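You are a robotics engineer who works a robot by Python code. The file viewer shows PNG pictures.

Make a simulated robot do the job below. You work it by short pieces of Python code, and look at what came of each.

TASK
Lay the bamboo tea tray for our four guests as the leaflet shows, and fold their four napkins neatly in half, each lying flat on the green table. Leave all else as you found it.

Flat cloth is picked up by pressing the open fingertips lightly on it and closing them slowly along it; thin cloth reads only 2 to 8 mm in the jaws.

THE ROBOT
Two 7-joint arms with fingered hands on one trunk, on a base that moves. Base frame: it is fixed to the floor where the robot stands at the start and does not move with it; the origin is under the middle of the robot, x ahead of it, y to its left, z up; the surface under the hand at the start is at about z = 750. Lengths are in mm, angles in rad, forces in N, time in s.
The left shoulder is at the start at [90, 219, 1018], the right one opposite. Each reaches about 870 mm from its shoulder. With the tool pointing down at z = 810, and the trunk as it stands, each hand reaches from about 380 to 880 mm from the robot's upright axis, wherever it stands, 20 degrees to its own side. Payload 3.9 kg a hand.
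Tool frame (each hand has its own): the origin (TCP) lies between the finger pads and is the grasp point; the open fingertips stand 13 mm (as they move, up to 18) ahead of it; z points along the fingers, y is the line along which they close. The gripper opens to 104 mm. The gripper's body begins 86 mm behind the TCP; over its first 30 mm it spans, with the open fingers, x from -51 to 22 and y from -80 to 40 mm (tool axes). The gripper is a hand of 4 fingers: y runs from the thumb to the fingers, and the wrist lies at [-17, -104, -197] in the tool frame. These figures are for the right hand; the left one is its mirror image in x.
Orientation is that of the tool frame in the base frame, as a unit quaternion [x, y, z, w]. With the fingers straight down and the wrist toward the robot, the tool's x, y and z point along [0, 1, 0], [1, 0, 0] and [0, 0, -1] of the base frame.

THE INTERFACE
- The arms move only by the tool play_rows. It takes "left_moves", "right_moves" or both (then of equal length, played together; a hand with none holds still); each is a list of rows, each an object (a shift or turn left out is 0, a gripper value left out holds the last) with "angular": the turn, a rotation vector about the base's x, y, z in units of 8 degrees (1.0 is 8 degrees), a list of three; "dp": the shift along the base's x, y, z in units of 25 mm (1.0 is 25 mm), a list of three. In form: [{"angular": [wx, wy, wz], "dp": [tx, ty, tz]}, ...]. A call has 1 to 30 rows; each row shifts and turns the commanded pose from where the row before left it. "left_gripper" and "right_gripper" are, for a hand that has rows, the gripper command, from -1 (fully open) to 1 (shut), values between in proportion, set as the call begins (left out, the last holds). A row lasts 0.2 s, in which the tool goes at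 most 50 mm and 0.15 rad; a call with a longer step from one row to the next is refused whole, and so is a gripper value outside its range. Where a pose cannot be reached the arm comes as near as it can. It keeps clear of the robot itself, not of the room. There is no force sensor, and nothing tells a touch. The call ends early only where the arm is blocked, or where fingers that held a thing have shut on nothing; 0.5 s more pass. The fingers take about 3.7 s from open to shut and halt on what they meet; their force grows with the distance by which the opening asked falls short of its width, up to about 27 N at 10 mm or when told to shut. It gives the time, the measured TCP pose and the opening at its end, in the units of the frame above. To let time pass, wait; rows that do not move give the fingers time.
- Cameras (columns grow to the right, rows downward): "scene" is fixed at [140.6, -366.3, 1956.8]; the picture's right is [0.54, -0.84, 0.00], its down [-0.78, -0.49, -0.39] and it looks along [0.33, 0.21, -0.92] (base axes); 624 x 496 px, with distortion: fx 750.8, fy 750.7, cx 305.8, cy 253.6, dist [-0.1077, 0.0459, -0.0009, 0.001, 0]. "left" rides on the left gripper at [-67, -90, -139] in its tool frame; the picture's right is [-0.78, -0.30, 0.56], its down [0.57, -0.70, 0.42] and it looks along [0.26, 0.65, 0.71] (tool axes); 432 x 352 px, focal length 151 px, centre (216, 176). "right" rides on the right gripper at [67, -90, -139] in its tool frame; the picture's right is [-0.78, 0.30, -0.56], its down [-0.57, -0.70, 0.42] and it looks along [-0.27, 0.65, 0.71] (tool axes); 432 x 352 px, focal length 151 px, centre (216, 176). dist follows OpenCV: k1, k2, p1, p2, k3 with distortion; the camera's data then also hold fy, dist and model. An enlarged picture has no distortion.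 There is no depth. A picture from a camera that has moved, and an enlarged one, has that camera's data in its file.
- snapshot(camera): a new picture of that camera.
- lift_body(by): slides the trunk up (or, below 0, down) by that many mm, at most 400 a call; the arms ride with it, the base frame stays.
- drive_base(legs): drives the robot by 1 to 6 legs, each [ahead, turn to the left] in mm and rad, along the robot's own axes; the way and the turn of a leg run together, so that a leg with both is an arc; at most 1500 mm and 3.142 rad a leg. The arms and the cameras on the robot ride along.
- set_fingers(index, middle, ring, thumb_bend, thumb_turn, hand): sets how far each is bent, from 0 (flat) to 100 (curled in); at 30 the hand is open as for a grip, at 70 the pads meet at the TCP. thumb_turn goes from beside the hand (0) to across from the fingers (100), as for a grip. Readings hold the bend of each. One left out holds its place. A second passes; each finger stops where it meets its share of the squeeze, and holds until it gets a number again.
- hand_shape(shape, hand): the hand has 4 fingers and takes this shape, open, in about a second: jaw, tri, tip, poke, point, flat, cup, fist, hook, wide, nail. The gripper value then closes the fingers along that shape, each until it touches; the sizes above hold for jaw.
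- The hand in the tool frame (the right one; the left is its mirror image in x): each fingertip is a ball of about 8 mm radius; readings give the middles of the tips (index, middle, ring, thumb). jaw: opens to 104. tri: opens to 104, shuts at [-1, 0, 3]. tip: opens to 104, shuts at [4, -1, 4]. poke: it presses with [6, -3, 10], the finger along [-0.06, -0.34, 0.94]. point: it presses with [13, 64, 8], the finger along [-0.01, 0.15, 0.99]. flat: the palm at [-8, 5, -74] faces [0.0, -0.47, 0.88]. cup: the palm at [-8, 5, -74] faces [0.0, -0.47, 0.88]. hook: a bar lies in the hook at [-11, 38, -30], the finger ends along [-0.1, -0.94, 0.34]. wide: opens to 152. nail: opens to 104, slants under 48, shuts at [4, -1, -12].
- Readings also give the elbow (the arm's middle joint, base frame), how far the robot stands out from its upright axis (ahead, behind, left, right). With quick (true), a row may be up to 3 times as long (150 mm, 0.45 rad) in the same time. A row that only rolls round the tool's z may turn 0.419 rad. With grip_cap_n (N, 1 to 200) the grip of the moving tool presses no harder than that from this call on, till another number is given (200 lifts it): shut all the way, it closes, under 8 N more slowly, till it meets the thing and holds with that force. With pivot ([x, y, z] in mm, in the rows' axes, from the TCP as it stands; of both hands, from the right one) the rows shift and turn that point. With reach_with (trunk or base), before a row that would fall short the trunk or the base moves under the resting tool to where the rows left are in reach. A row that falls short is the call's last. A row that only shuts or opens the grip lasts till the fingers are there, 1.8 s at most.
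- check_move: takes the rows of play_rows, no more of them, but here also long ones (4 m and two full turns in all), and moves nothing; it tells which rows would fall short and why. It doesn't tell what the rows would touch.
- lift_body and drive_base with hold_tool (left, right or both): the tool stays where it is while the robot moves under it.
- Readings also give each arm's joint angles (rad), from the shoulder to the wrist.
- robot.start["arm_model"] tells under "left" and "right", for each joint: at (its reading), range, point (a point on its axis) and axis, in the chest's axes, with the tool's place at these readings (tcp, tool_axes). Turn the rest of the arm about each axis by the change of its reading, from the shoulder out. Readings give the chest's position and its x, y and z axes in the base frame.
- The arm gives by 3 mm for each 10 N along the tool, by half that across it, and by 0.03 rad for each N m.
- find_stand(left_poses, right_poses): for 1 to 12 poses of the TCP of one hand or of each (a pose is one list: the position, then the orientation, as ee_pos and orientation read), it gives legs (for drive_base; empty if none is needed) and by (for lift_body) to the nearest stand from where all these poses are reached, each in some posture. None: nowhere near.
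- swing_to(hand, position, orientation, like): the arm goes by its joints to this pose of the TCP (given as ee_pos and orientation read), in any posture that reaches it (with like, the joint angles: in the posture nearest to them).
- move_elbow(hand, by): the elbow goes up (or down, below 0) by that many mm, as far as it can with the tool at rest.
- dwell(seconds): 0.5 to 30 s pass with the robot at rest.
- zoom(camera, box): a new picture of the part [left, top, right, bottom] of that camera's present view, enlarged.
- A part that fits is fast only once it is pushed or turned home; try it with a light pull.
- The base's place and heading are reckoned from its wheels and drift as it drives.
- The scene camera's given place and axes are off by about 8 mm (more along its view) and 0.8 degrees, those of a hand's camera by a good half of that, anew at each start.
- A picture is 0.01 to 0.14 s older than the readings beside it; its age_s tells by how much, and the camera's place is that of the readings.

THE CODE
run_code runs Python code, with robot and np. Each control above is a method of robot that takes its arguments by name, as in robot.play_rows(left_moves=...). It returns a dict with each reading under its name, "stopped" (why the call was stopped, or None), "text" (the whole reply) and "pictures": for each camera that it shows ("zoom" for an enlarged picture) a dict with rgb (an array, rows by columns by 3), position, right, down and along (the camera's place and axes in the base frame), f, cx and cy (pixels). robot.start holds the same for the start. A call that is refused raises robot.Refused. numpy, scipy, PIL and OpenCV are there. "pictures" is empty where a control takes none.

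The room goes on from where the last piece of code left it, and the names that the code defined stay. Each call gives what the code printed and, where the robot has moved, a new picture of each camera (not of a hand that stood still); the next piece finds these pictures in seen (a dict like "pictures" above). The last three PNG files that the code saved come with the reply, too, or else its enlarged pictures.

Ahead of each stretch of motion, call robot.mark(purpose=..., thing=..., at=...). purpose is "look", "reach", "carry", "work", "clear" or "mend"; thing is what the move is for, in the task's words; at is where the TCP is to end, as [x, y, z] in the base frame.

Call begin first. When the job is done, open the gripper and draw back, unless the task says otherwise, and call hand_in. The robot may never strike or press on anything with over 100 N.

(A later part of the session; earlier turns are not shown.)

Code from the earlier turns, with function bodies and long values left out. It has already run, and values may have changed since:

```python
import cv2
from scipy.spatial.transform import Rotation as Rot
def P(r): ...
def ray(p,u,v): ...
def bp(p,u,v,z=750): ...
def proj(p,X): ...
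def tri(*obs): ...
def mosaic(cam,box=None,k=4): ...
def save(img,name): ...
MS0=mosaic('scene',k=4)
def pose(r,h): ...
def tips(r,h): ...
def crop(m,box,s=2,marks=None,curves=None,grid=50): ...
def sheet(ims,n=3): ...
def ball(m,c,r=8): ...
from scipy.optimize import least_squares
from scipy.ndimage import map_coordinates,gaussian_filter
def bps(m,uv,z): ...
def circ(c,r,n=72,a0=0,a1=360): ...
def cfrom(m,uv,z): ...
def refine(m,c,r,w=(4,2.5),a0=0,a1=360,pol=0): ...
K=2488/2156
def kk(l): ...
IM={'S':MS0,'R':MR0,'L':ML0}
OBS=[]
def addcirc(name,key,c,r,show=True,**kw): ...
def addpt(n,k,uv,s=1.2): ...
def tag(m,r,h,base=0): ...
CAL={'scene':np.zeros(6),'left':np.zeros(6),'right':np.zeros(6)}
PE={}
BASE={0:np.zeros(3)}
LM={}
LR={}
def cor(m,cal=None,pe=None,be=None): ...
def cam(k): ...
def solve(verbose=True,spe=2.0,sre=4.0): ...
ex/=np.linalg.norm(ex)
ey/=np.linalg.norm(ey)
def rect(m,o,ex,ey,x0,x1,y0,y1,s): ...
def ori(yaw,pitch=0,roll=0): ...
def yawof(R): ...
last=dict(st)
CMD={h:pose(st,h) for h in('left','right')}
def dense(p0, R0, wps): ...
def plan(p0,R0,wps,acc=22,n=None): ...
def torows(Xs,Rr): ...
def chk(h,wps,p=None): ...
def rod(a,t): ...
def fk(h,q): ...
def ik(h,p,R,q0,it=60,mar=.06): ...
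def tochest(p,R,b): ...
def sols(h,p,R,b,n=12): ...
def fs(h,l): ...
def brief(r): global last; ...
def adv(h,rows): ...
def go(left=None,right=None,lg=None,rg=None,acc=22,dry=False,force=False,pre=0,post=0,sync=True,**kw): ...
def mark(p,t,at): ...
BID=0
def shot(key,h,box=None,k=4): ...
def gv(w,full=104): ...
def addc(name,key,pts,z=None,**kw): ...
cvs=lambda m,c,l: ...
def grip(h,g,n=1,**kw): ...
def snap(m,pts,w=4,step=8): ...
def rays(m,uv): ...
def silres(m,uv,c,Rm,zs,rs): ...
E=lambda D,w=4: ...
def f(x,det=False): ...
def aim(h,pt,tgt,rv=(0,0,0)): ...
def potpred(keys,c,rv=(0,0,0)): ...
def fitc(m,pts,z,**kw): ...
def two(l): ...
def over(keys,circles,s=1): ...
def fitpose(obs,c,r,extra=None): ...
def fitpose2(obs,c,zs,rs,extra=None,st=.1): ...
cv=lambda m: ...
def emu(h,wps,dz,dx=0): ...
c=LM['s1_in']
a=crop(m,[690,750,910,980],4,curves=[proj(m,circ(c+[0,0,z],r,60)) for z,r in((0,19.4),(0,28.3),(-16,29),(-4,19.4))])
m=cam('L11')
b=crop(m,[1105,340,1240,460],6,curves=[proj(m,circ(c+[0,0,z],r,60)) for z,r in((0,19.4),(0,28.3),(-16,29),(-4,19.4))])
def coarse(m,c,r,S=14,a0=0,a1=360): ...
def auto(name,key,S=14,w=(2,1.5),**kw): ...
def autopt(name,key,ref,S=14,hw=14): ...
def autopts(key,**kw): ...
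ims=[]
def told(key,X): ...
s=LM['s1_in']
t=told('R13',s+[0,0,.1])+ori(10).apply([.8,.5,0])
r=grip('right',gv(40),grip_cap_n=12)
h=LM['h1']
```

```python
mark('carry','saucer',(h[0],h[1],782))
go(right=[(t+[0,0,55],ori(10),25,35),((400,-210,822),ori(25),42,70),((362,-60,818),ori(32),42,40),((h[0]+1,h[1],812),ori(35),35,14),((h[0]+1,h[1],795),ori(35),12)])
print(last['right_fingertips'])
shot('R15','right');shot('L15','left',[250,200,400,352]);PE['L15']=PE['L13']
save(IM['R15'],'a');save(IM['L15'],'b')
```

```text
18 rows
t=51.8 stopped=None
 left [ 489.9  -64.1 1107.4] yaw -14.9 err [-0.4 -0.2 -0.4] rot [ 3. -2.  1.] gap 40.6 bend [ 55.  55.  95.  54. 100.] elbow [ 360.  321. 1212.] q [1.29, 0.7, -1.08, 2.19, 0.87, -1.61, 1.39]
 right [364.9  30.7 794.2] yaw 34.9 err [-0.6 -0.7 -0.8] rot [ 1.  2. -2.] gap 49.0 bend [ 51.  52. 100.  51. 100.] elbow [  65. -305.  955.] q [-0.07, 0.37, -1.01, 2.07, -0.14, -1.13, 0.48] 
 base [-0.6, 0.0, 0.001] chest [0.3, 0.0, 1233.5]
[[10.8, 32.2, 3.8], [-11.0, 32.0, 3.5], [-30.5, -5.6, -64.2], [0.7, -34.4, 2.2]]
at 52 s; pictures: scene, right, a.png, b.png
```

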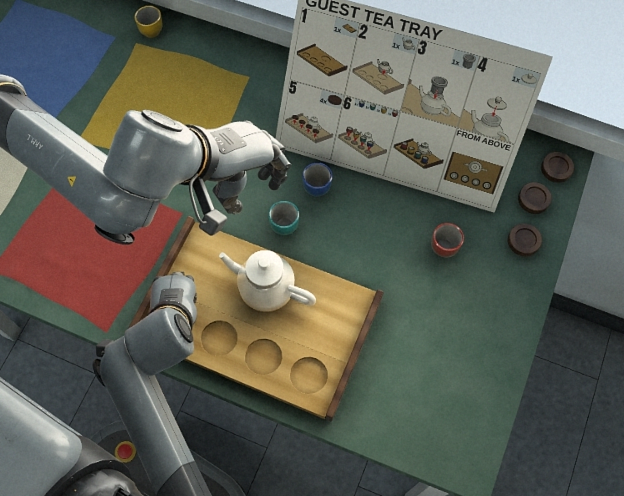

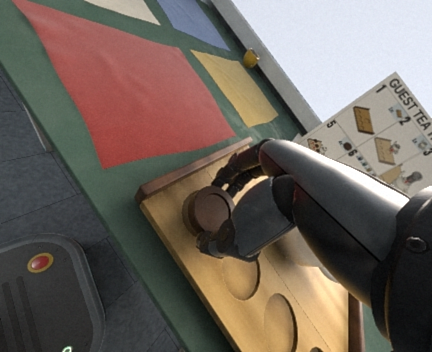

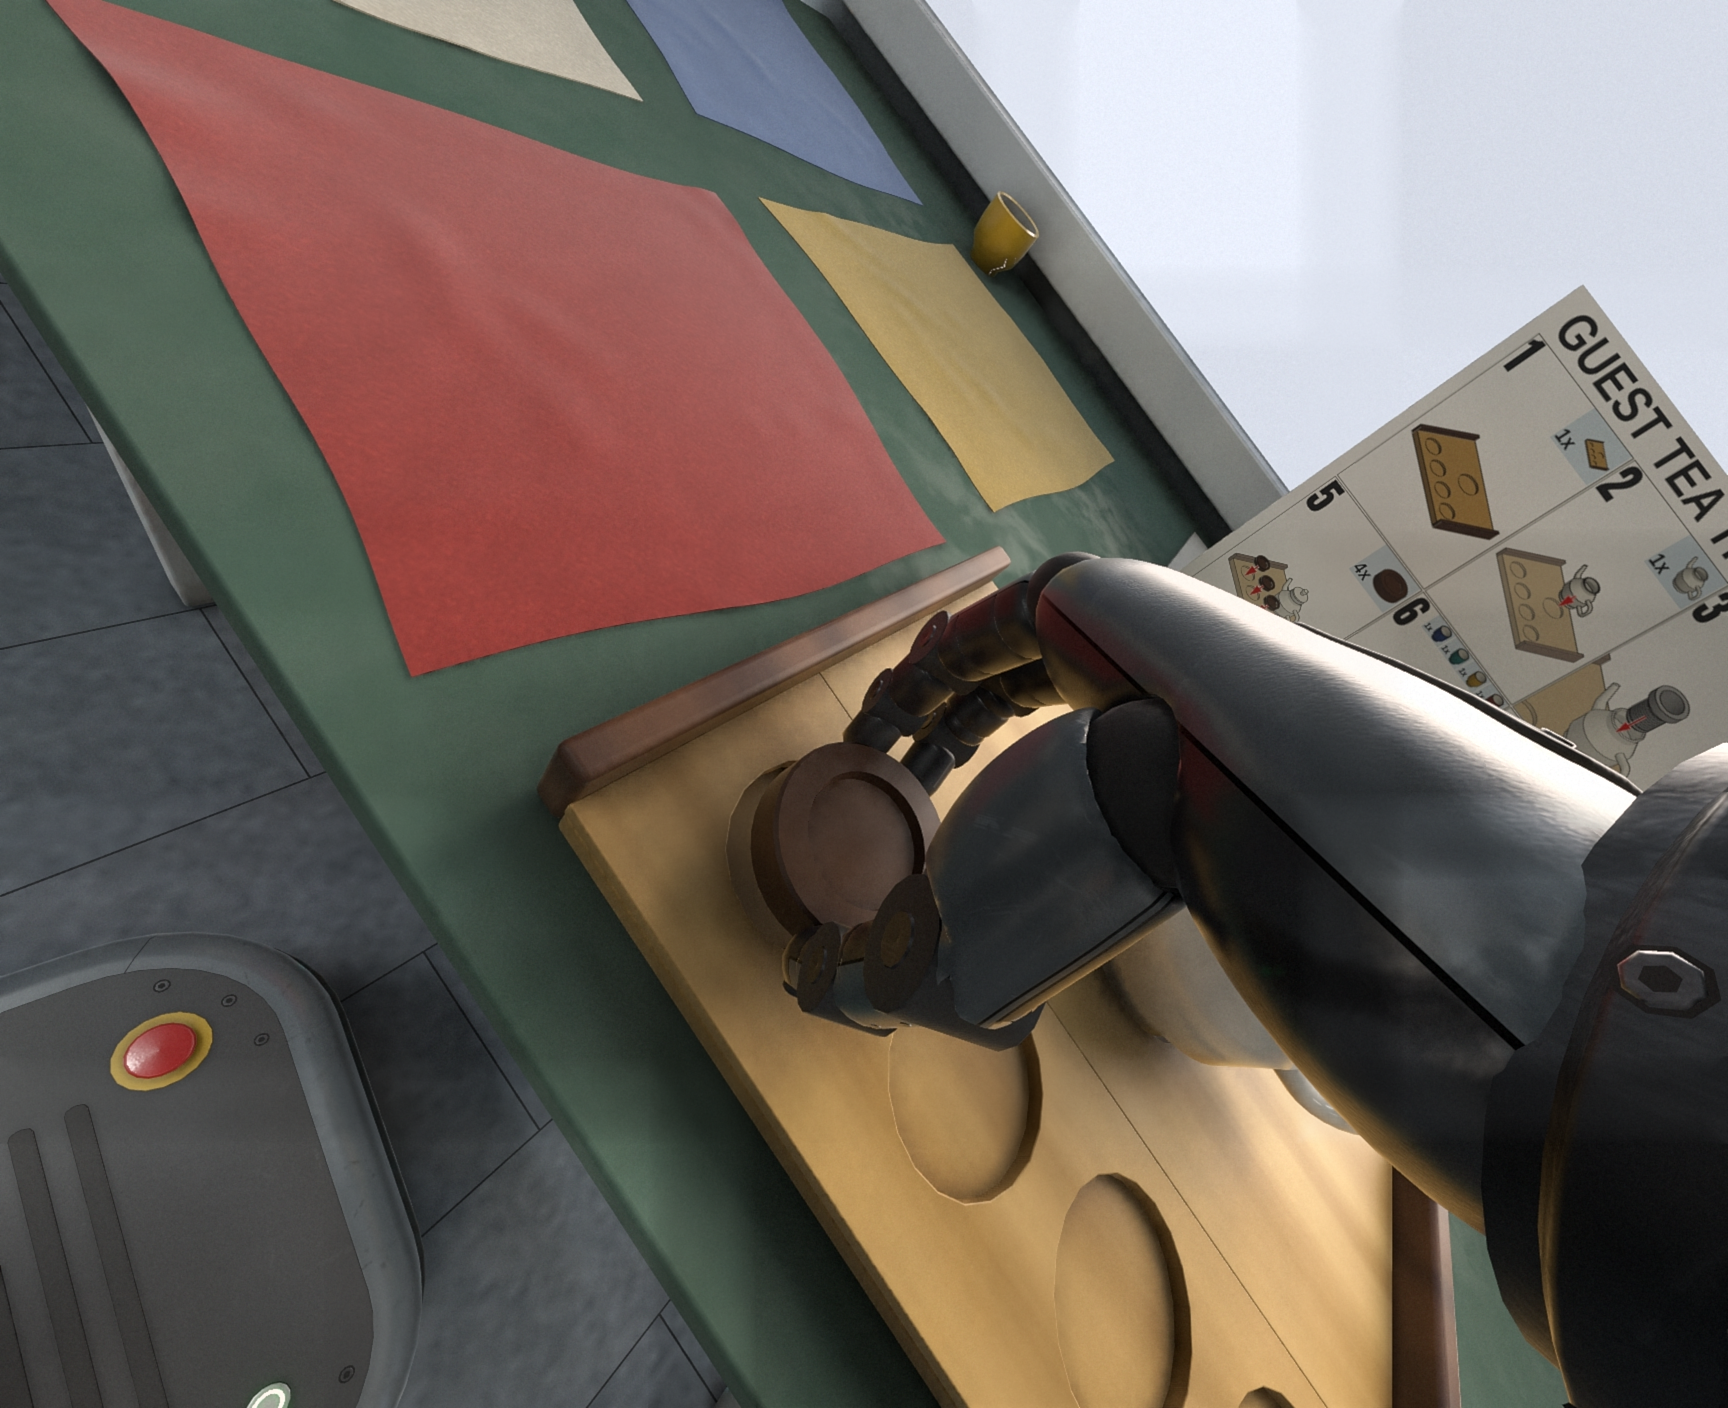

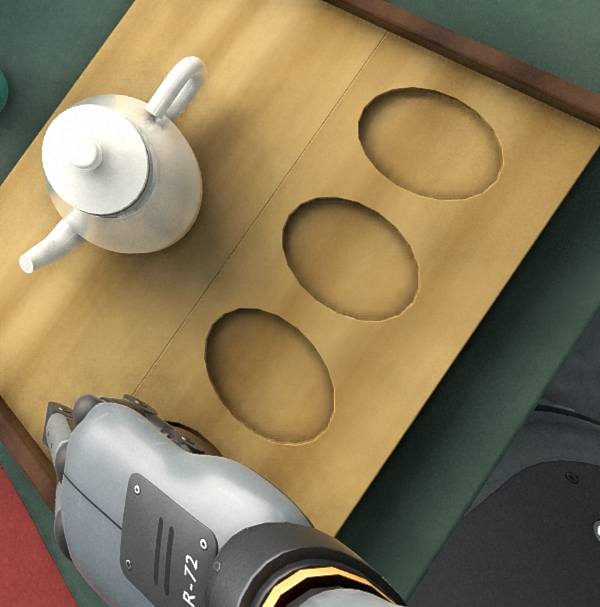

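```python
def edgepts(m,c,r,w=2.5,n=90,a0=0,a1=360,thr=4):
    m=P(m)
    if 'sm' not in m: m['sm']=gaussian_filter(m['rgb'].astype(np.float32),(1,1,0))
    uv=proj(m,circ(c,r,n,a0,a1));tg=np.gradient(uv,axis=0);nn=np.stack([tg[:,1],-tg[:,0]],1);nn/=np.linalg.norm(nn,axis=1)[:,None]
    s=np.arange(-w-.5,w+.51,.25);p=uv[:,None]+nn[:,None]*s[None,:,None]
    val=np.stack([map_coordinates(m['sm'][...,k],[p[...,1],p[...,0]],order=1,mode='nearest') for k in range(3)],-1)
    g=np.linalg.norm(val[:,4:]-val[:,:-4],axis=-1);k=g.argmax(1);e=uv+nn*s[2:-2][k][:,None];H_,W_=m['rgb'].shape[:2]
    return e[(k>0)&(k<g.shape[1]-1)&(g.max(1)>thr)&(e[:,0]>3)&(e[:,0]<W_-4)&(e[:,1]>3)&(e[:,1]<H_-4)]
def reg(key,circles,arcs={},sp=3.,sr=5.):
    """pose-only fit of picture key; circles: names (own edge search); arcs: name->edge points"""
    m=IM[key];be=BASE.get(m.get('base',0));p0=PE.get(key,np.zeros(6)).copy();pts=[o for o in OBS if o['k']==key and 'ar' not in o];E_=dict(arcs)
    for n in circles:
        c=cam(key);uv,sh=coarse(c,LM[n],LR[n],16);cc,r=cfrom(c,uv,LM[n][2]);cc,r,_=refine(c,cc,r,w=(2,1.5));E_[n]=edgepts(c,cc,r,1.5);print(n,sh,len(E_[n]),end='; ')
    def f(x):
        c=cor(m,pe=x,be=be);r=[(x-p0)/[sp,sp,sp,sr,sr,sr]]
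        for n,e in E_.items(): r.append(silres(c,e,LM[n],np.eye(3),[0],[LR[n]])/.3*min(1,np.sqrt(12/len(e))))
        for o in pts: r.append((proj(c,LM[o['n']])-o['uv'])/o['s'])
        return np.concatenate(r)
    o=least_squares(f,p0,loss='cauchy',f_scale=1.5);PE[key]=o.x;c=cam(key)
    print('\nPE',key,o.x,{n:round(float(np.median(np.abs(silres(c,e,LM[n],np.eye(3),[0],[LR[n]])))),2) for n,e in E_.items()},{p['n']:proj(c,LM[p['n']])-p['uv'] for p in pts})
def autopts(key,names=['g1','g26','g37','g48','faTL','faBR','faPot','lfBR','lfBL','seamL','seamR','yelNR','yelNL','yelFR','redFR','bluNR'],**kw):
    for n in names:
        if (LM[n]-cam(key)['position'])@cam(key)['along']>30: autopt(n,key,'S',**kw)
    print()
autopts('R15')
reg('R15',['h2','h3'],{'h1':snap(IM['R15'],[(778,766),(750,783),(731,815),(727,850),(735,890)],3,5)})
def truetcp(key):
    m=IM[key];b=BASE.get(m.get('base',0),np.zeros(3));Rb=Rot.from_rotvec([0,0,b[2]/1000])
    return Rb.apply(m['tp']+PE[key][:3])+[b[0],b[1],0],Rb*Rot.from_rotvec(PE[key][3:]/1000)*m['tR']
def held_saucer(key,zrel=-.2):
    c=cam(key);p,R=truetcp(key);c0=p+[0,0,zrel];uv,sh=coarse(c,c0,19.4,12);cc,r=cfrom(c,uv,c0[2]);cc,r,e=refine(c,cc,r,w=(2,1.5))
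    ei=edgepts(c,cc,r,1.5);X=c['position']+(cc-c['position'])*19.4/r
    print('held',cc,round(r,2),e,'by radius',X,'tool',R.inv().apply(cc-p));return cc,X,ei
cc,X,ei=held_saucer('R15');held_saucer('R14')
x=fitpose2([(cam('R15'),ei)],cc,[0],[19.4],st=.05)
h=LM['h1'];print(h)
m=cam('R15');save(crop(m,[700,720,980,980],3.5,curves=[proj(m,circ(c_,r,60)) for c_,r in((cc,19.4),(cc,28.5),(cc-[0,0,14],28.3),(h,30.25))]),'a')
print('leg',bp(cam('S'),*(np.array([60,1172])*K),0),bp(m,185,607,0),bp(cam('S'),*(np.array([1475,1657])*K),0))
```

```text
g1 [-2.4  3.5] 0.97; g26 [-1.4  1.9] 0.91; yelNR [1.4 2.1] 0.89; yelFR [0.6 2.2] 0.87; redFR [0.5 1.5] 0.82; 
h2 [-1 -4] 55; h3 [-4 -5] 63; 
PE R15 [-1.2 -0.4  1.6  0.2  0.5  2.9] {'h1': 0.11, 'h2': 0.12, 'h3': 0.09} {'g1': array([ 0.4, -0.2]), 'g26': array([-0.1,  0. ]), 'yelNR': array([-1.4, -0.3]), 'yelFR': array([-0.5, -0.2]), 'redFR': array([-0.5,  0.1])}
held [364.6  29.4 795.6] 19.42 0.0726835777639927 by radius [364.5  29.4 795.7] tool [-1.3  0.3  0.2]
held [ 645.5 -331.1  767.8] 19.39 0.05035548368674014 by radius [ 645.6 -331.1  767.7] tool [-1.4  0.6  0.2]
pose [364.5  29.4 795.8] [0.2 0.3] res 0.06623369173120049
[364.5  31.4 770.8]
leg [220.6 633.7   0. ] [214.2 632.4   0. ] [ 497.  -507.1    0. ]
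at 52 s; pictures: a.png
```

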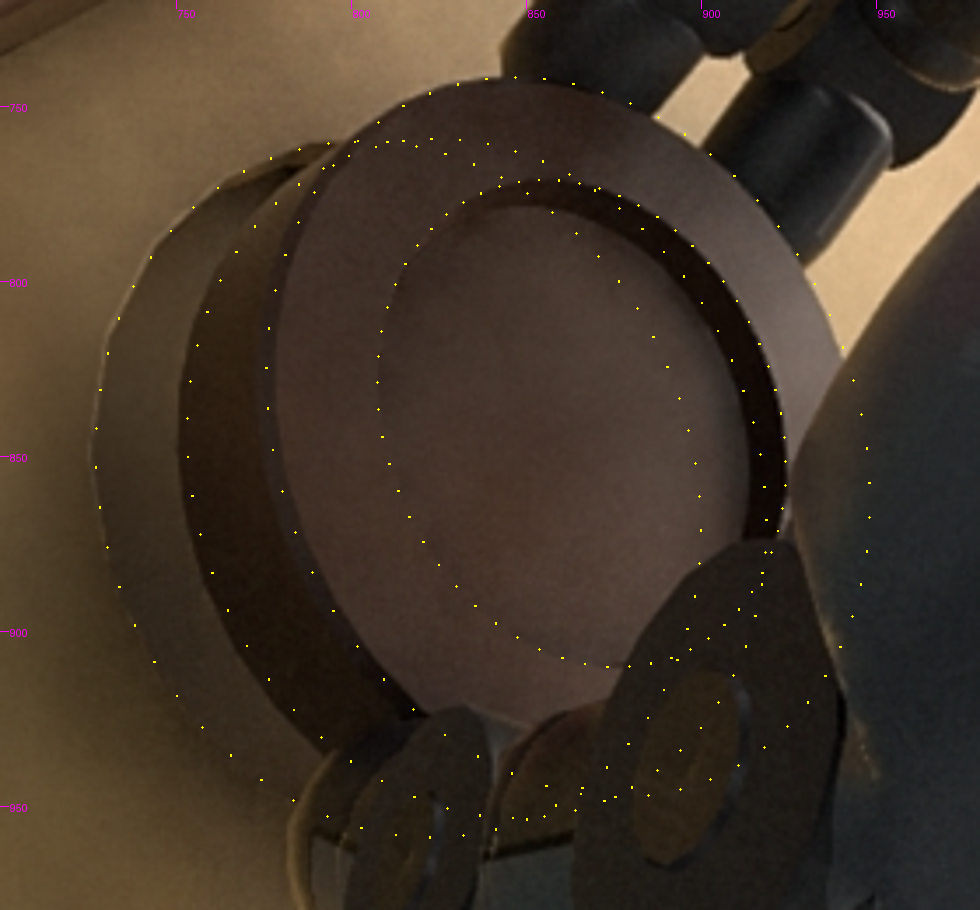

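```python
def setdown(hd,held,tgt,z1,z2,rv=(0,0,0),v=5):
    """held: world point now; bring it to tgt xy, at z1 (just above), then z2"""
    pm=pose(last,hd)[0];dR=Rot.from_rotvec(np.radians(rv));R=dR*CMD[hd][1]
    want=np.array([tgt[0],tgt[1],z1])+dR.apply(pm-np.array(held))   # told pose wanted
    e0=pm-CMD[hd][0]
    go(**{hd:[(want-e0*.5,R,v)]})
    e=pose(last,hd)[0]-want;print('off at the rim',e)
    p=CMD[hd][0]-e
    w=[(p+[0,0,z2-z1],R,3)]
    if np.linalg.norm(e[:2])>.6: w=[(p-[0,0,.5],R,3,0.3)]+w
    go(**{hd:w});print('off seated',pose(last,hd)[0]-want-[0,0,z2-z1],last[hd+'_fingertips'])
setdown('right',X,h,787.5,781.8)
shot('R16','right',[150,150,280,270]);PE['R16']=PE['R15']
cc,X,ei=held_saucer('R16')
m=cam('R16');save(crop(m,[100,110,400,400],3.5,curves=[proj(m,circ(c_,r,60)) for c_,r in((cc,19.4),(h,30.25))]),'a')
```

```text
2 rows
t=52.5 stopped=None
 left [ 490.1  -63.9 1107.4] yaw -14.9 err [-0.2 -0.  -0.4] rot [ 3. -2.  1.] gap 40.6 bend [ 55.  55.  95.  54. 100.] elbow [ 360.  321. 1212.] q [1.29, 0.7, -1.08, 2.19, 0.87, -1.61, 1.39]
 right [365.3  32.8 786.4] yaw 34.9 err [ 0.1 -0.3 -0. ] rot [ 1.  2. -2.] gap 49.0 bend [ 51.  52. 100.  51. 100.] elbow [  65. -304.  954.] q [-0.07, 0.37, -1.01, 2.04, -0.15, -1.11, 0.49] 
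 base [-0.6, 0.0, 0.001] chest [0.3, 0.1, 1233.5]
off at the rim [0.4 0.  0.4]
3 rows
t=53.6 stopped=None
 left [ 489.7  -64.4 1107.4] yaw -14.9 err [-0.6 -0.5 -0.4] rot [ 3. -2.  1.] gap 40.6 bend [ 55.  55.  95.  54. 100.] elbow [ 360.  321. 1212.] q [1.29, 0.7, -1.08, 2.19, 0.87, -1.61, 1.39]
 right [365.3  33.3 782.9] yaw 34.9 err [0.5 0.2 2.6] rot [ 1. -3. -2.] gap 49.0 bend [ 52.  52. 100.  51. 100.] elbow [  68. -306.  955.] q [-0.06, 0.38, -1.02, 2.03, -0.15, -1.1, 0.51] 
 base [-0.6, 0.0, 0.001] chest [-0.1, -0.2, 1233.1]
off seated [0.4 0.5 2.6] [[10.8, 32.2, 3.8], [-10.9, 30.9, 2.0], [-30.5, -5.6, -64.2], [-1.5, -34.7, 2.6]]
held [364.4  31.5 784.3] 19.52 0.07944411853083366 by radius [363.8  31.5 785.1] tool [-1.3 -0.5  0.2]
at 54 s; pictures: scene, right, a.png
```

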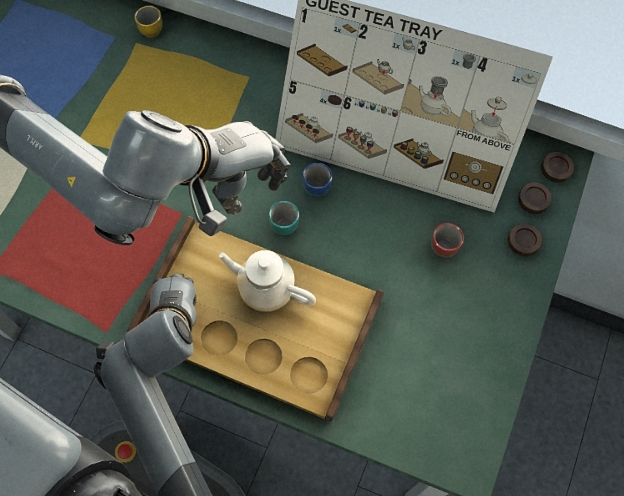

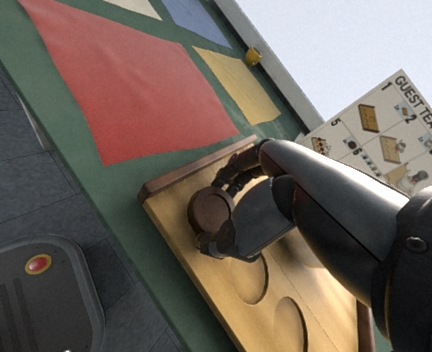

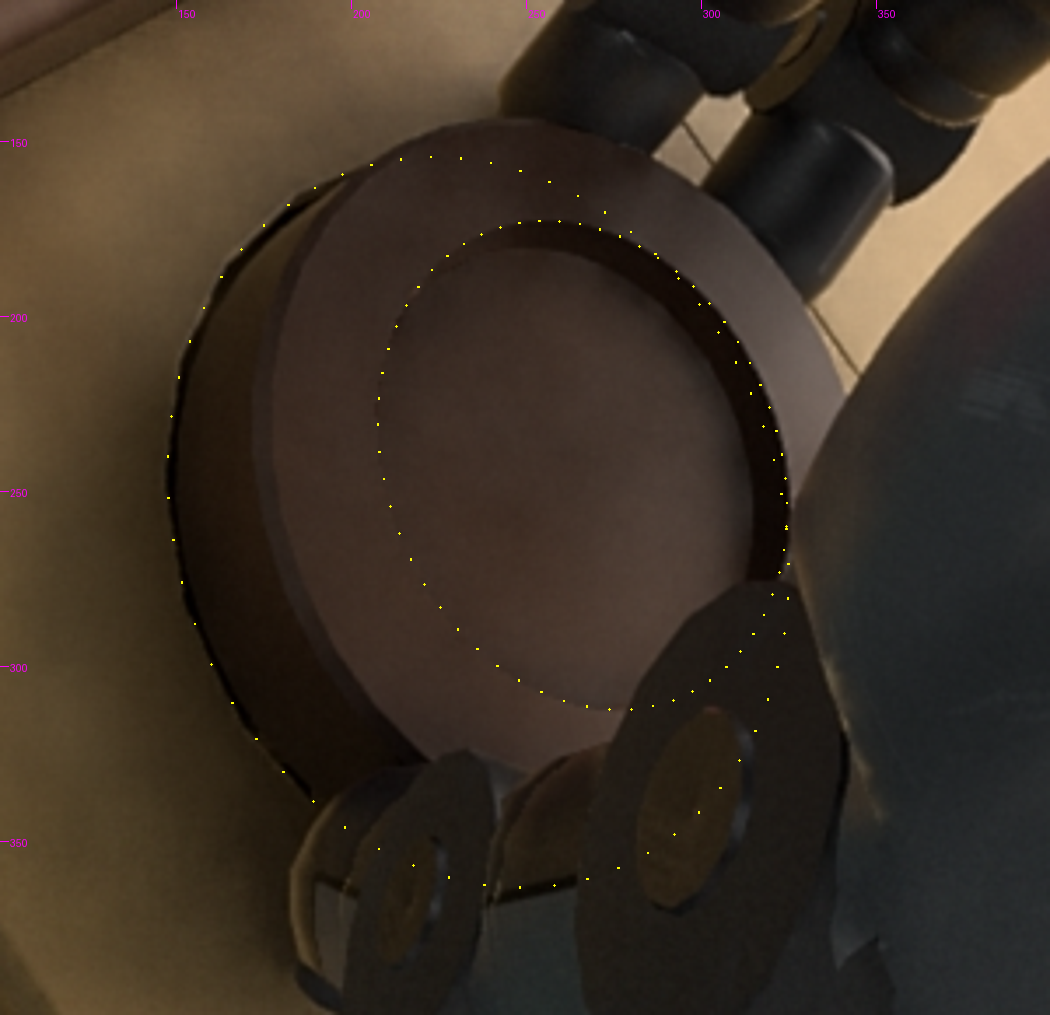

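```python
mark('clear','saucer',(365,33,830))
p,R=CMD['right']
go(right=[(p+[0,0,2.4],R,3)],rg=gv(68),post=3)
shot('R17','right',[150,150,280,270]);PE['R17']=PE['R15']
m=cam('R17');c0=h+[0,0,9];uv,sh=coarse(m,c0,19.4,12);cc,r=cfrom(m,uv,c0[2]);cc,r,e=refine(m,cc,r,w=(2,1.5));print(cc,r,e,m['position']+(cc-m['position'])*19.4/r)
x=fitpose2([(m,edgepts(m,cc,r,1.5))],cc,[0],[19.4],st=.1)
save(crop(m,[100,110,400,400],3.5,curves=[proj(m,circ(c_,r,60)) for c_,r in((cc,19.4),(h,30.25))]),'a')
```

```text
4 rows
t=54.8 stopped=None
 left [ 489.7  -64.1 1107.6] yaw -14.9 err [-0.6 -0.2 -0.2] rot [ 3. -2.  1.] gap 40.6 bend [ 55.  55.  95.  54. 100.] elbow [ 360.  321. 1212.] q [1.29, 0.7, -1.08, 2.19, 0.87, -1.61, 1.39]
 right [364.4  32.5 783.8] yaw 34.9 err [-0.4 -0.6  1.1] rot [ 1. -3. -2.] gap 70.8 bend [ 42.  42.  97.  44. 100.] elbow [  67. -307.  955.] q [-0.06, 0.38, -1.02, 2.04, -0.15, -1.1, 0.51] 
 base [-0.6, 0.0, 0.001] chest [0.0, 0.0, 1233.1]
[364.   30.5 779.8] 19.46840746736617 0.045866460483880545 [363.6  30.5 780.3]
pose [363.5  30.5 780.4] [ 0.1 -0. ] res 0.058444948863880464
at 55 s; pictures: scene, right, a.png
```

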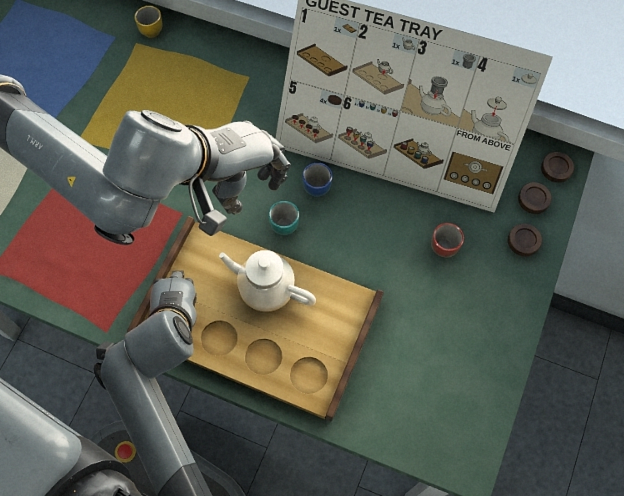

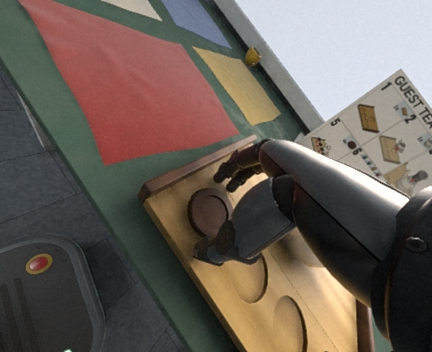

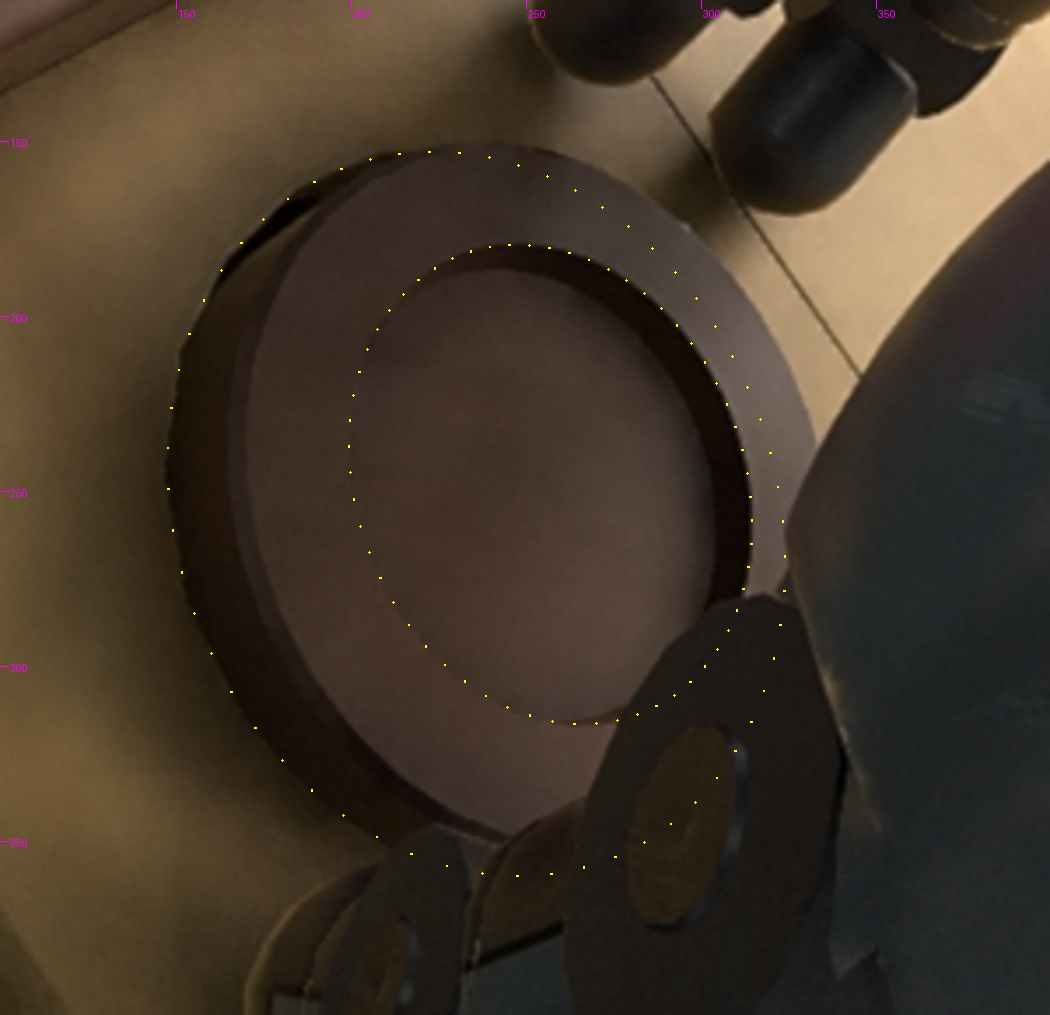

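```python
SA={1:x[:3].copy()}
s=LM['s2']
mark('reach','saucer',(s[0],s[1],771))
go(right=[((365,32,825),ori(35),22,18),((362,-60,828),ori(28),45,40),((405,-215,828),ori(15),45,80),((s[0]-180+2,s[1],805),ori(-20),45)],rg=gv(71))
def drive(legs,**kw):
    global BID
    b0=np.array(last['robot x, y, heading']);old={h:pose(last,h) for h in CMD}
    r=robot.drive_base(legs=legs,**kw);b1=np.array(r['robot x, y, heading'])
    dR=Rot.from_rotvec([0,0,b1[2]-b0[2]])
    for h in CMD:
        if kw.get('hold_tool') in(h,'both'): continue
        p,R=CMD[h];CMD[h]=(dR.apply(p-[b0[0],b0[1],0])+[b1[0],b1[1],0],dR*R)
    brief(r);return r
r=drive([[180,0]])
print(r['text'][-400:])
shot('R18','right');shot('L18','left');PE['R18']=PE['R13'].copy();PE['L18']=PE['L13'].copy()
save(IM['R18'],'a');save(IM['L18'],'b')
```

```text
16 rows
t=58.5 stopped=None
 left [ 489.9  -64.3 1107.5] yaw -14.9 err [-0.4 -0.4 -0.3] rot [ 3. -2.  1.] gap 40.6 bend [ 55.  55.  95.  54. 100.] elbow [ 360.  321. 1212.] q [1.29, 0.7, -1.08, 2.19, 0.87, -1.61, 1.39]
 right [ 634.7 -396.3  805.2] yaw -20.1 err [ 0.3 -0.5  0.2] rot [ 3.  2. -2.] gap 71.7 bend [42. 42. 95. 43. 99.] elbow [ 182. -377. 1012.] q [0.29, 0.61, -0.29, 1.41, 0.28, -1.02, 0.69] 
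 base [-0.6, 0.0, 0.001] chest [0.2, -0.1, 1233.3]
t=60.4 stopped=None
 left [ 672.6  -65.8 1106.3] yaw -14.9 err [-1.4  3.8 -1.5] rot [3. 1. 6.] gap 40.6 bend [ 55.  55.  95.  54. 100.] elbow [ 541.  320. 1212.] q [1.29, 0.7, -1.08, 2.19, 0.87, -1.61, 1.39]
 right [ 815.2 -398.1  803.4] yaw -20.2 err [-1.2  4.2 -1.6] rot [1. 6. 1.] gap 71.7 bend [42. 42. 95. 43. 99.] elbow [ 362. -378. 1011.] q [0.29, 0.61, -0.29, 1.41, 0.28, -1.01, 0.69] 
 base [183.4, -3.3, -0.004] chest [183.1, -0.7, 1233.4]
, [-30.2, -7.2, -53.5], [0.3, -43.2, 3.1]]
right_joint angles: [0.286, 0.614, -0.288, 1.408, 0.276, -1.014, 0.689]
right_elbow: [361.8, -377.9, 1011.0]
trunk travel left (down, up): [-686.0, 254.0]
robot x, y, heading: [183.4, -3.3, -0.004]
stands out: [700.0, 240.0, 380.0, 450.0]
chest position: [183.1, -0.7, 1233.4]
chest axes: [[1.0, -0.002, -0.002], [0.002, 1.0, 0.0002], [0.002, -0.0002, 1.0]]
at 60 s; pictures: scene, right, left, a.png, b.png
```

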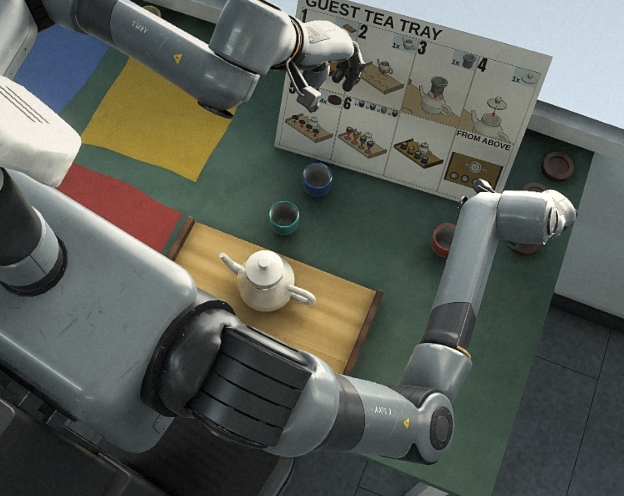

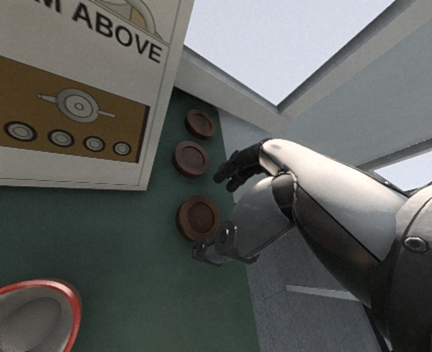

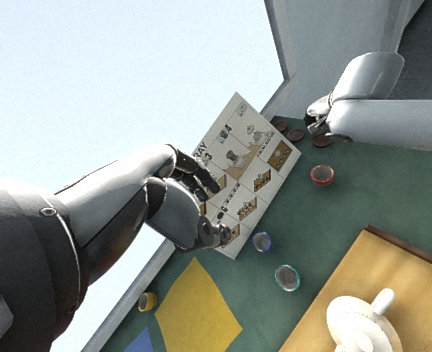

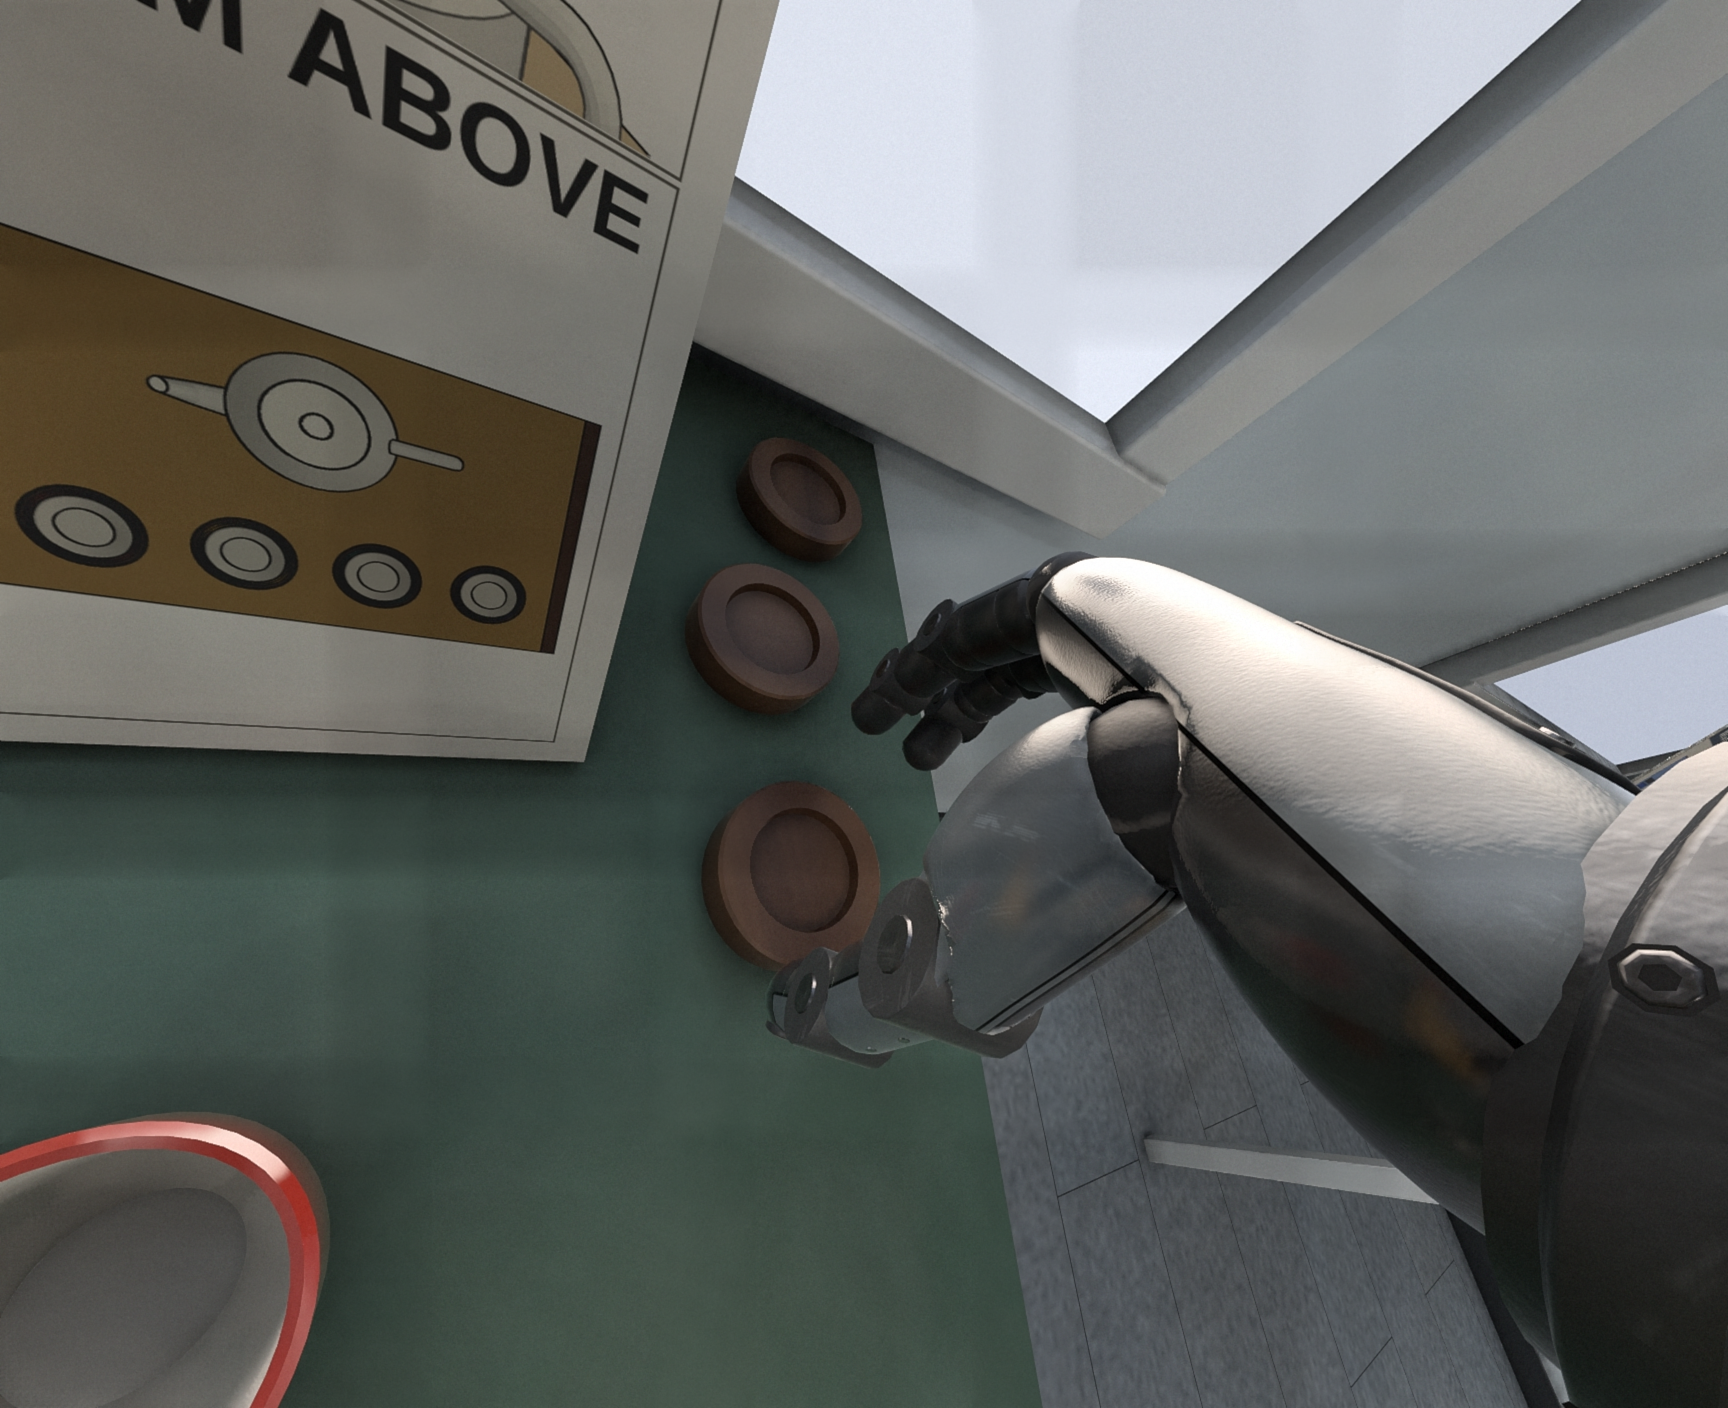

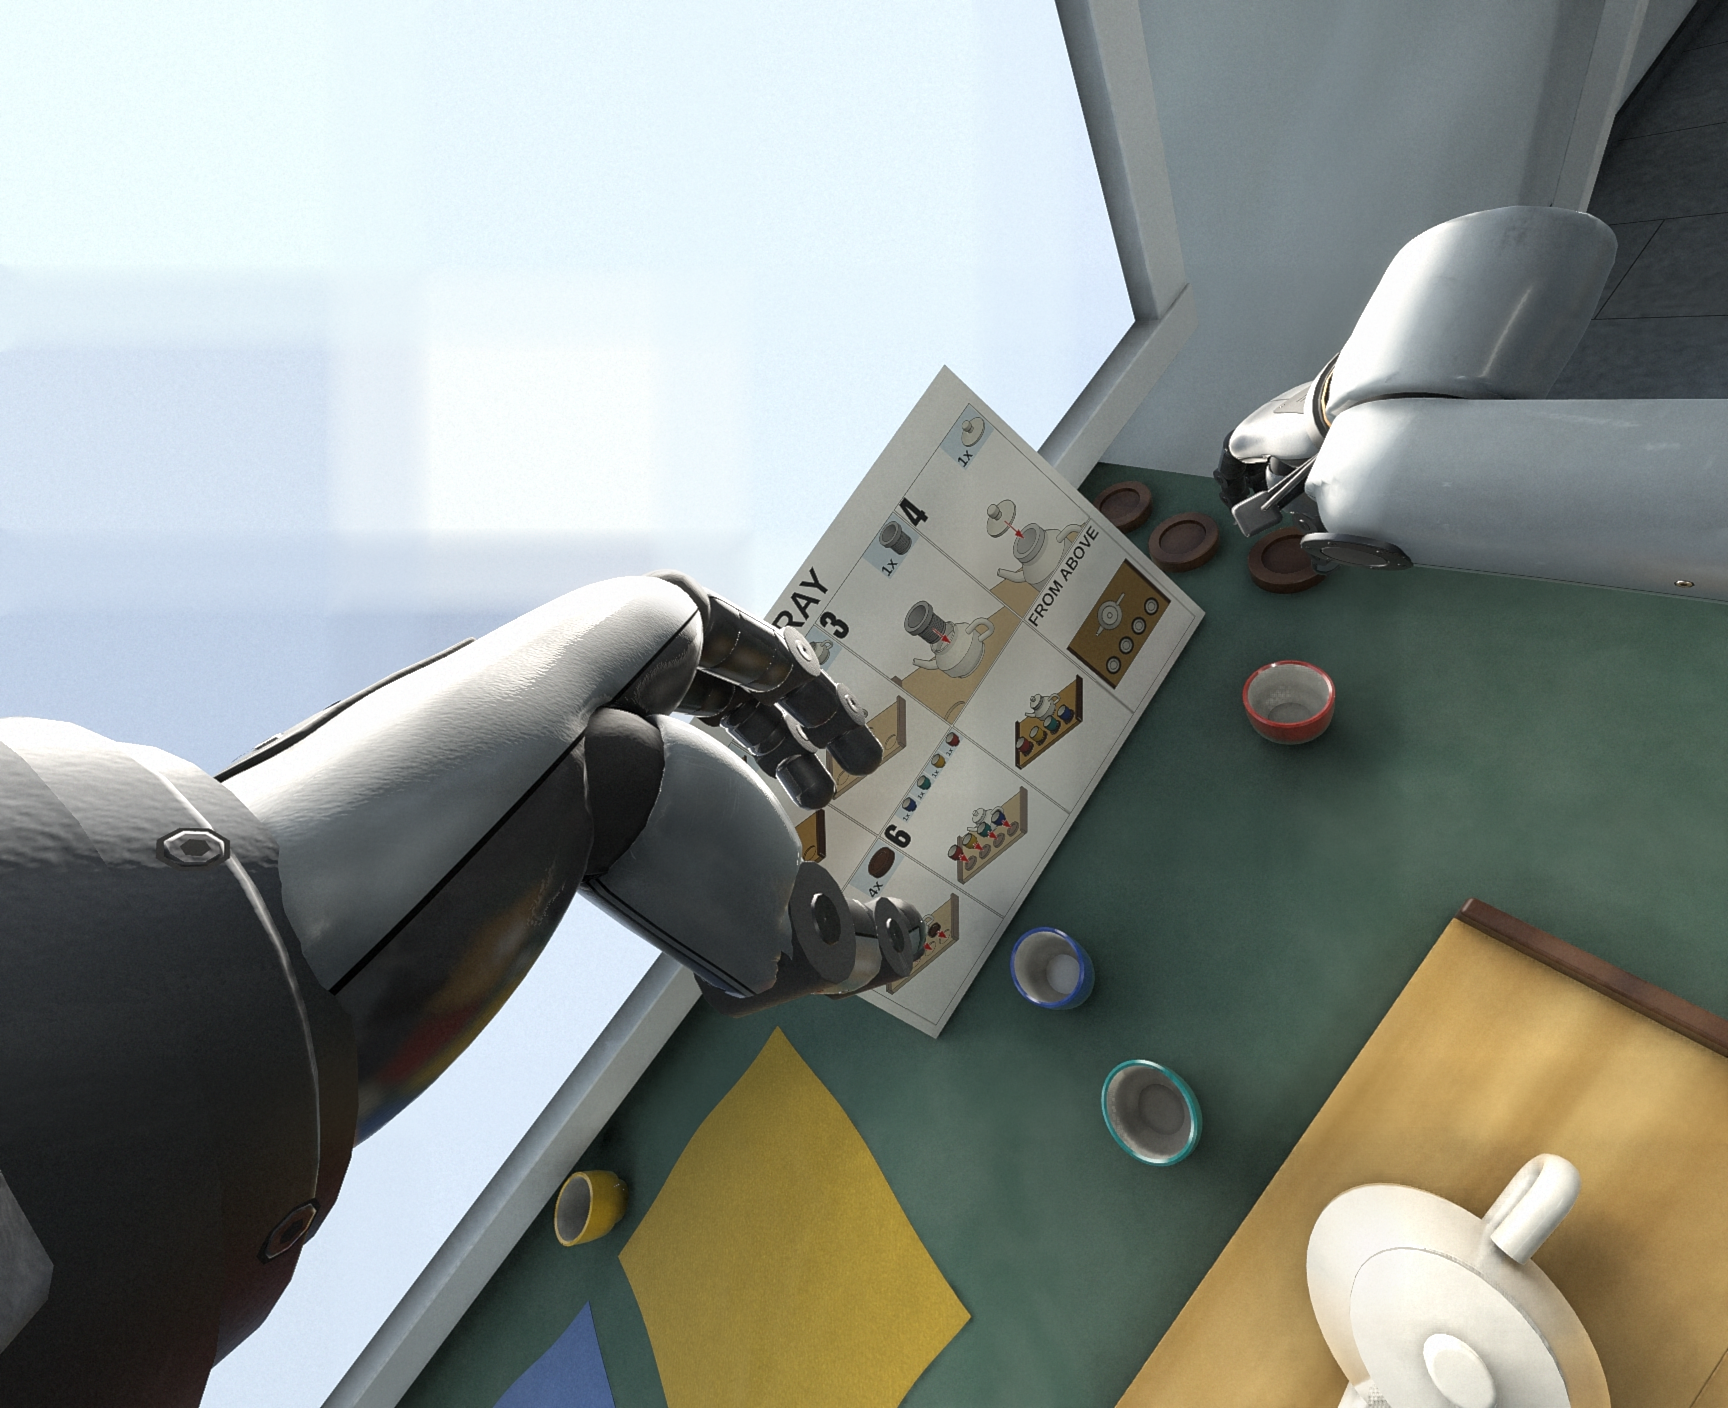

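```python
r=robot.snapshot(camera='right');print(r.keys())
def camT(m): return np.stack([m['right'],m['down'],m['along']],1)
CT={}
for hd,ks in(('right',['R','R1','R3','R5','R9','R15']),('left',['L','L9','L11'])):
    a=np.array([IM[k]['tR'].inv().apply(IM[k]['position']-IM[k]['tp']) for k in ks]);Rr=Rot.concatenate([IM[k]['tR'].inv()*Rot.from_matrix(camT(IM[k])) for k in ks])
    CT[hd]=(a.mean(0),Rr.mean());print(a.mean(0),a.std(0))
def tcpfrom(m,hd):
    R=Rot.from_matrix(camT(m))*CT[hd][1].inv();return m['position']-R.apply(CT[hd][0]),R
for k in('R18','L18'):
    m=IM[k];p,R=tcpfrom(m,m['cam']);print(k,p,m['tp'],yawof(R));m['tp'],m['tR']=p,R
print(tcpfrom(P(r),'right')[0])
def shot(key,h,box=None,k=4,pe=None):
    m=mosaic(h,box,k)
    if h!='scene':
        tag(m,last,h,BID);m['tp'],m['tR']=tcpfrom(m,h)
        if pe: PE[key]=PE[pe].copy()
    IM[key]=m;return m
for i in(2,3,4): LM['s%d_in'%i]=LM['s%d'%i].copy();LR['s%d_in'%i]=19.4
autopts('R18',S=24);reg('R18',['s2_in','s3_in','s4_in'])
autopts('L18');reg('L18',['red','blue','teal'])
for n,a,b,c_ in(('sill in',(1106,421),(1135,321),(1321,584)),('sill top',(1166,485),(1188,283),(1365,639))):
    print(n,tri((cam('R18'),*a),(cam('L18'),*b),(cam('R9'),*c_)))
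print('bottom',tri((cam('R18'),1110,537),(cam('L18'),1197,325),(cam('L13'),1077,315),(cam('R1'),863,224)))
```

```text
dict_keys(['stopped', 'text', 'taken', 'pictures'])
[  66.8  -89.7 -139.2] [0.1 0.2 0.2]
[ -67.   -90.4 -138.1] [0.1 0.1 0. ]
R18 [ 815.4 -398.2  803.6] [ 815.2 -398.1  803.4] -20.220050305337214
L18 [ 672.6  -65.7 1106.5] [ 672.6  -65.8 1106.3] -14.968648526852562
[ 815.4 -398.2  803.6]
faBR [9.7 6.4] 0.98; faPot [13.4  9.6] 0.91; lfBR [8.1 4.4] 0.98; 
s2_in [8 3] 90; s3_in [7 2] 79; s4_in [6 1] 83; 
PE R18 [-1.8  2.7 -1.7 -0.7  6.8 -1.4] {'s2_in': 0.08, 's3_in': 0.11, 's4_in': 0.16} {'faBR': array([ 0.1, -1. ]), 'faPot': array([ 0. , -0.4]), 'lfBR': array([ 0.6, -0.5])}
g26 [ 1.8 -0.3] 0.92; g37 [ 1.6 -0.4] 0.88; g48 [ 2.  -0.4] 0.79; faTL [ 1.8 -0.5] 0.98; faBR [ 2.1 -0.5] 0.98; faPot [ 1.9 -0.3] 0.9; lfBR [ 2.2 -0.6] 0.96; lfBL [1.1 0. ] 0.97; yelNR [ 2.1 -0.7] 0.98; yelFR [ 1.8 -1.4] 0.96; 
red [ 1 -1] 86; blue [2 0] 80; teal [3 0] 77; 
PE L18 [ 0.5  2.3 -0.3 -3.8 -3.9 -0.7] {'red': 0.53, 'blue': 0.21, 'teal': 0.15} {'g26': array([-0.5, -0.2]), 'g37': array([-0.2, -0.1]), 'g48': array([-0.7, -0. ]), 'faTL': array([-0.4,  0.2]), 'faBR': array([-0.7,  0.5]), 'faPot': array([-0.5,  0.1]), 'lfBR': array([-0.9,  0.6]), 'lfBL': array([0.3, 0.5]), 'yelNR': array([-0.4,  2.9]), 'yelFR': array([-0.9,  2.2])}
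sill in (array([1085.1, -542.5,  829.3]), [1.6, 0.3, 1.3])
sill top (array([1061.2, -589.9,  832. ]), [2.9, 1.4, 2.0])
bottom (array([1056.2, -590.4,  784.7]), [2.2, 2.7, 3.4, 0.7])
at 60 s; pictures: none, as the robot has not moved
```

```python
def line3(obs):
    def f(x):
        n=np.array([np.cos(x[2]),np.sin(x[2]),0]);d=np.array([-n[1],n[0],0]);p0=n*x[0]+[0,0,x[1]];r=[]
        for k,uv in obs:
            o,dd=ray(cam(k),*uv);w=np.cross(d,dd);r.append((p0-o)@w/np.linalg.norm(w))
        return np.array(r)
    o=least_squares(f,[950,800,.165]);print(o.x[:2],np.degrees(o.x[2]),o.fun);return o.x
low=line3([('R18',(694,343)),('R18',(875,443)),('R18',(1100,536)),('S',kk((470,0))),('S',kk((1000,180))),('S',kk((1810,453))),('S',kk((2150,561))),('R1',(510,38)),('R1',(860,222)),('R3',(780,68)),('R3',(1015,367))])
gl=line3([('R18',(736,178)),('R18',(1106,421)),('S',kk((1845,352))),('S',kk((2150,451))),('S',kk((810,11))),('L18',(322,1405)),('L18',(660,955)),('L18',(1135,321)),('R1',(665,0)),('R1',(839,117))])
nW=np.array([np.cos(low[2]),np.sin(low[2]),0]);print('s4',LM['s4']@nW,'s3',LM['s3']@nW,'yellow',LM['yellow']@nW,[LM[n]@nW for n in('yelFL','yelFR','bluFR')])
dW=np.array([-nW[1],nW[0],0])
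def wl(o,z): return nW*o+[0,0,z]+np.linspace(-800,600,300)[:,None]*dW
cv=lambda k:[proj(cam(k),wl(*a)) for a in((low[0],low[1]),(low[0],gl[1]),(gl[0],gl[1]))]
save(sheet([crop(IM['R18'],[650,130,1250,600],1.4,curves=cv('R18')),crop(MS0,[2000,350,2488,800],1.4,curves=cv('S'))]),'a')
```

```text
[950.4 776.2] 9.717091131255994 [-0.3 -5.7  1.3  1.3 -0.2 -1.2  1.7  1.1  4.2  0.9 -3. ]
[981.  826.9] 9.687552559265951 [-0.7  0.1 -0.2  0.3  0.5 -0.  -0.5 -0.1  0.4  0.3]
s4 900.7218949683663 s3 821.4925990790155 yellow 901.4702953872816 [np.float64(862.7153232591102), np.float64(871.3234575925832), np.float64(860.7207746951467)]
at 60 s; pictures: a.png
```

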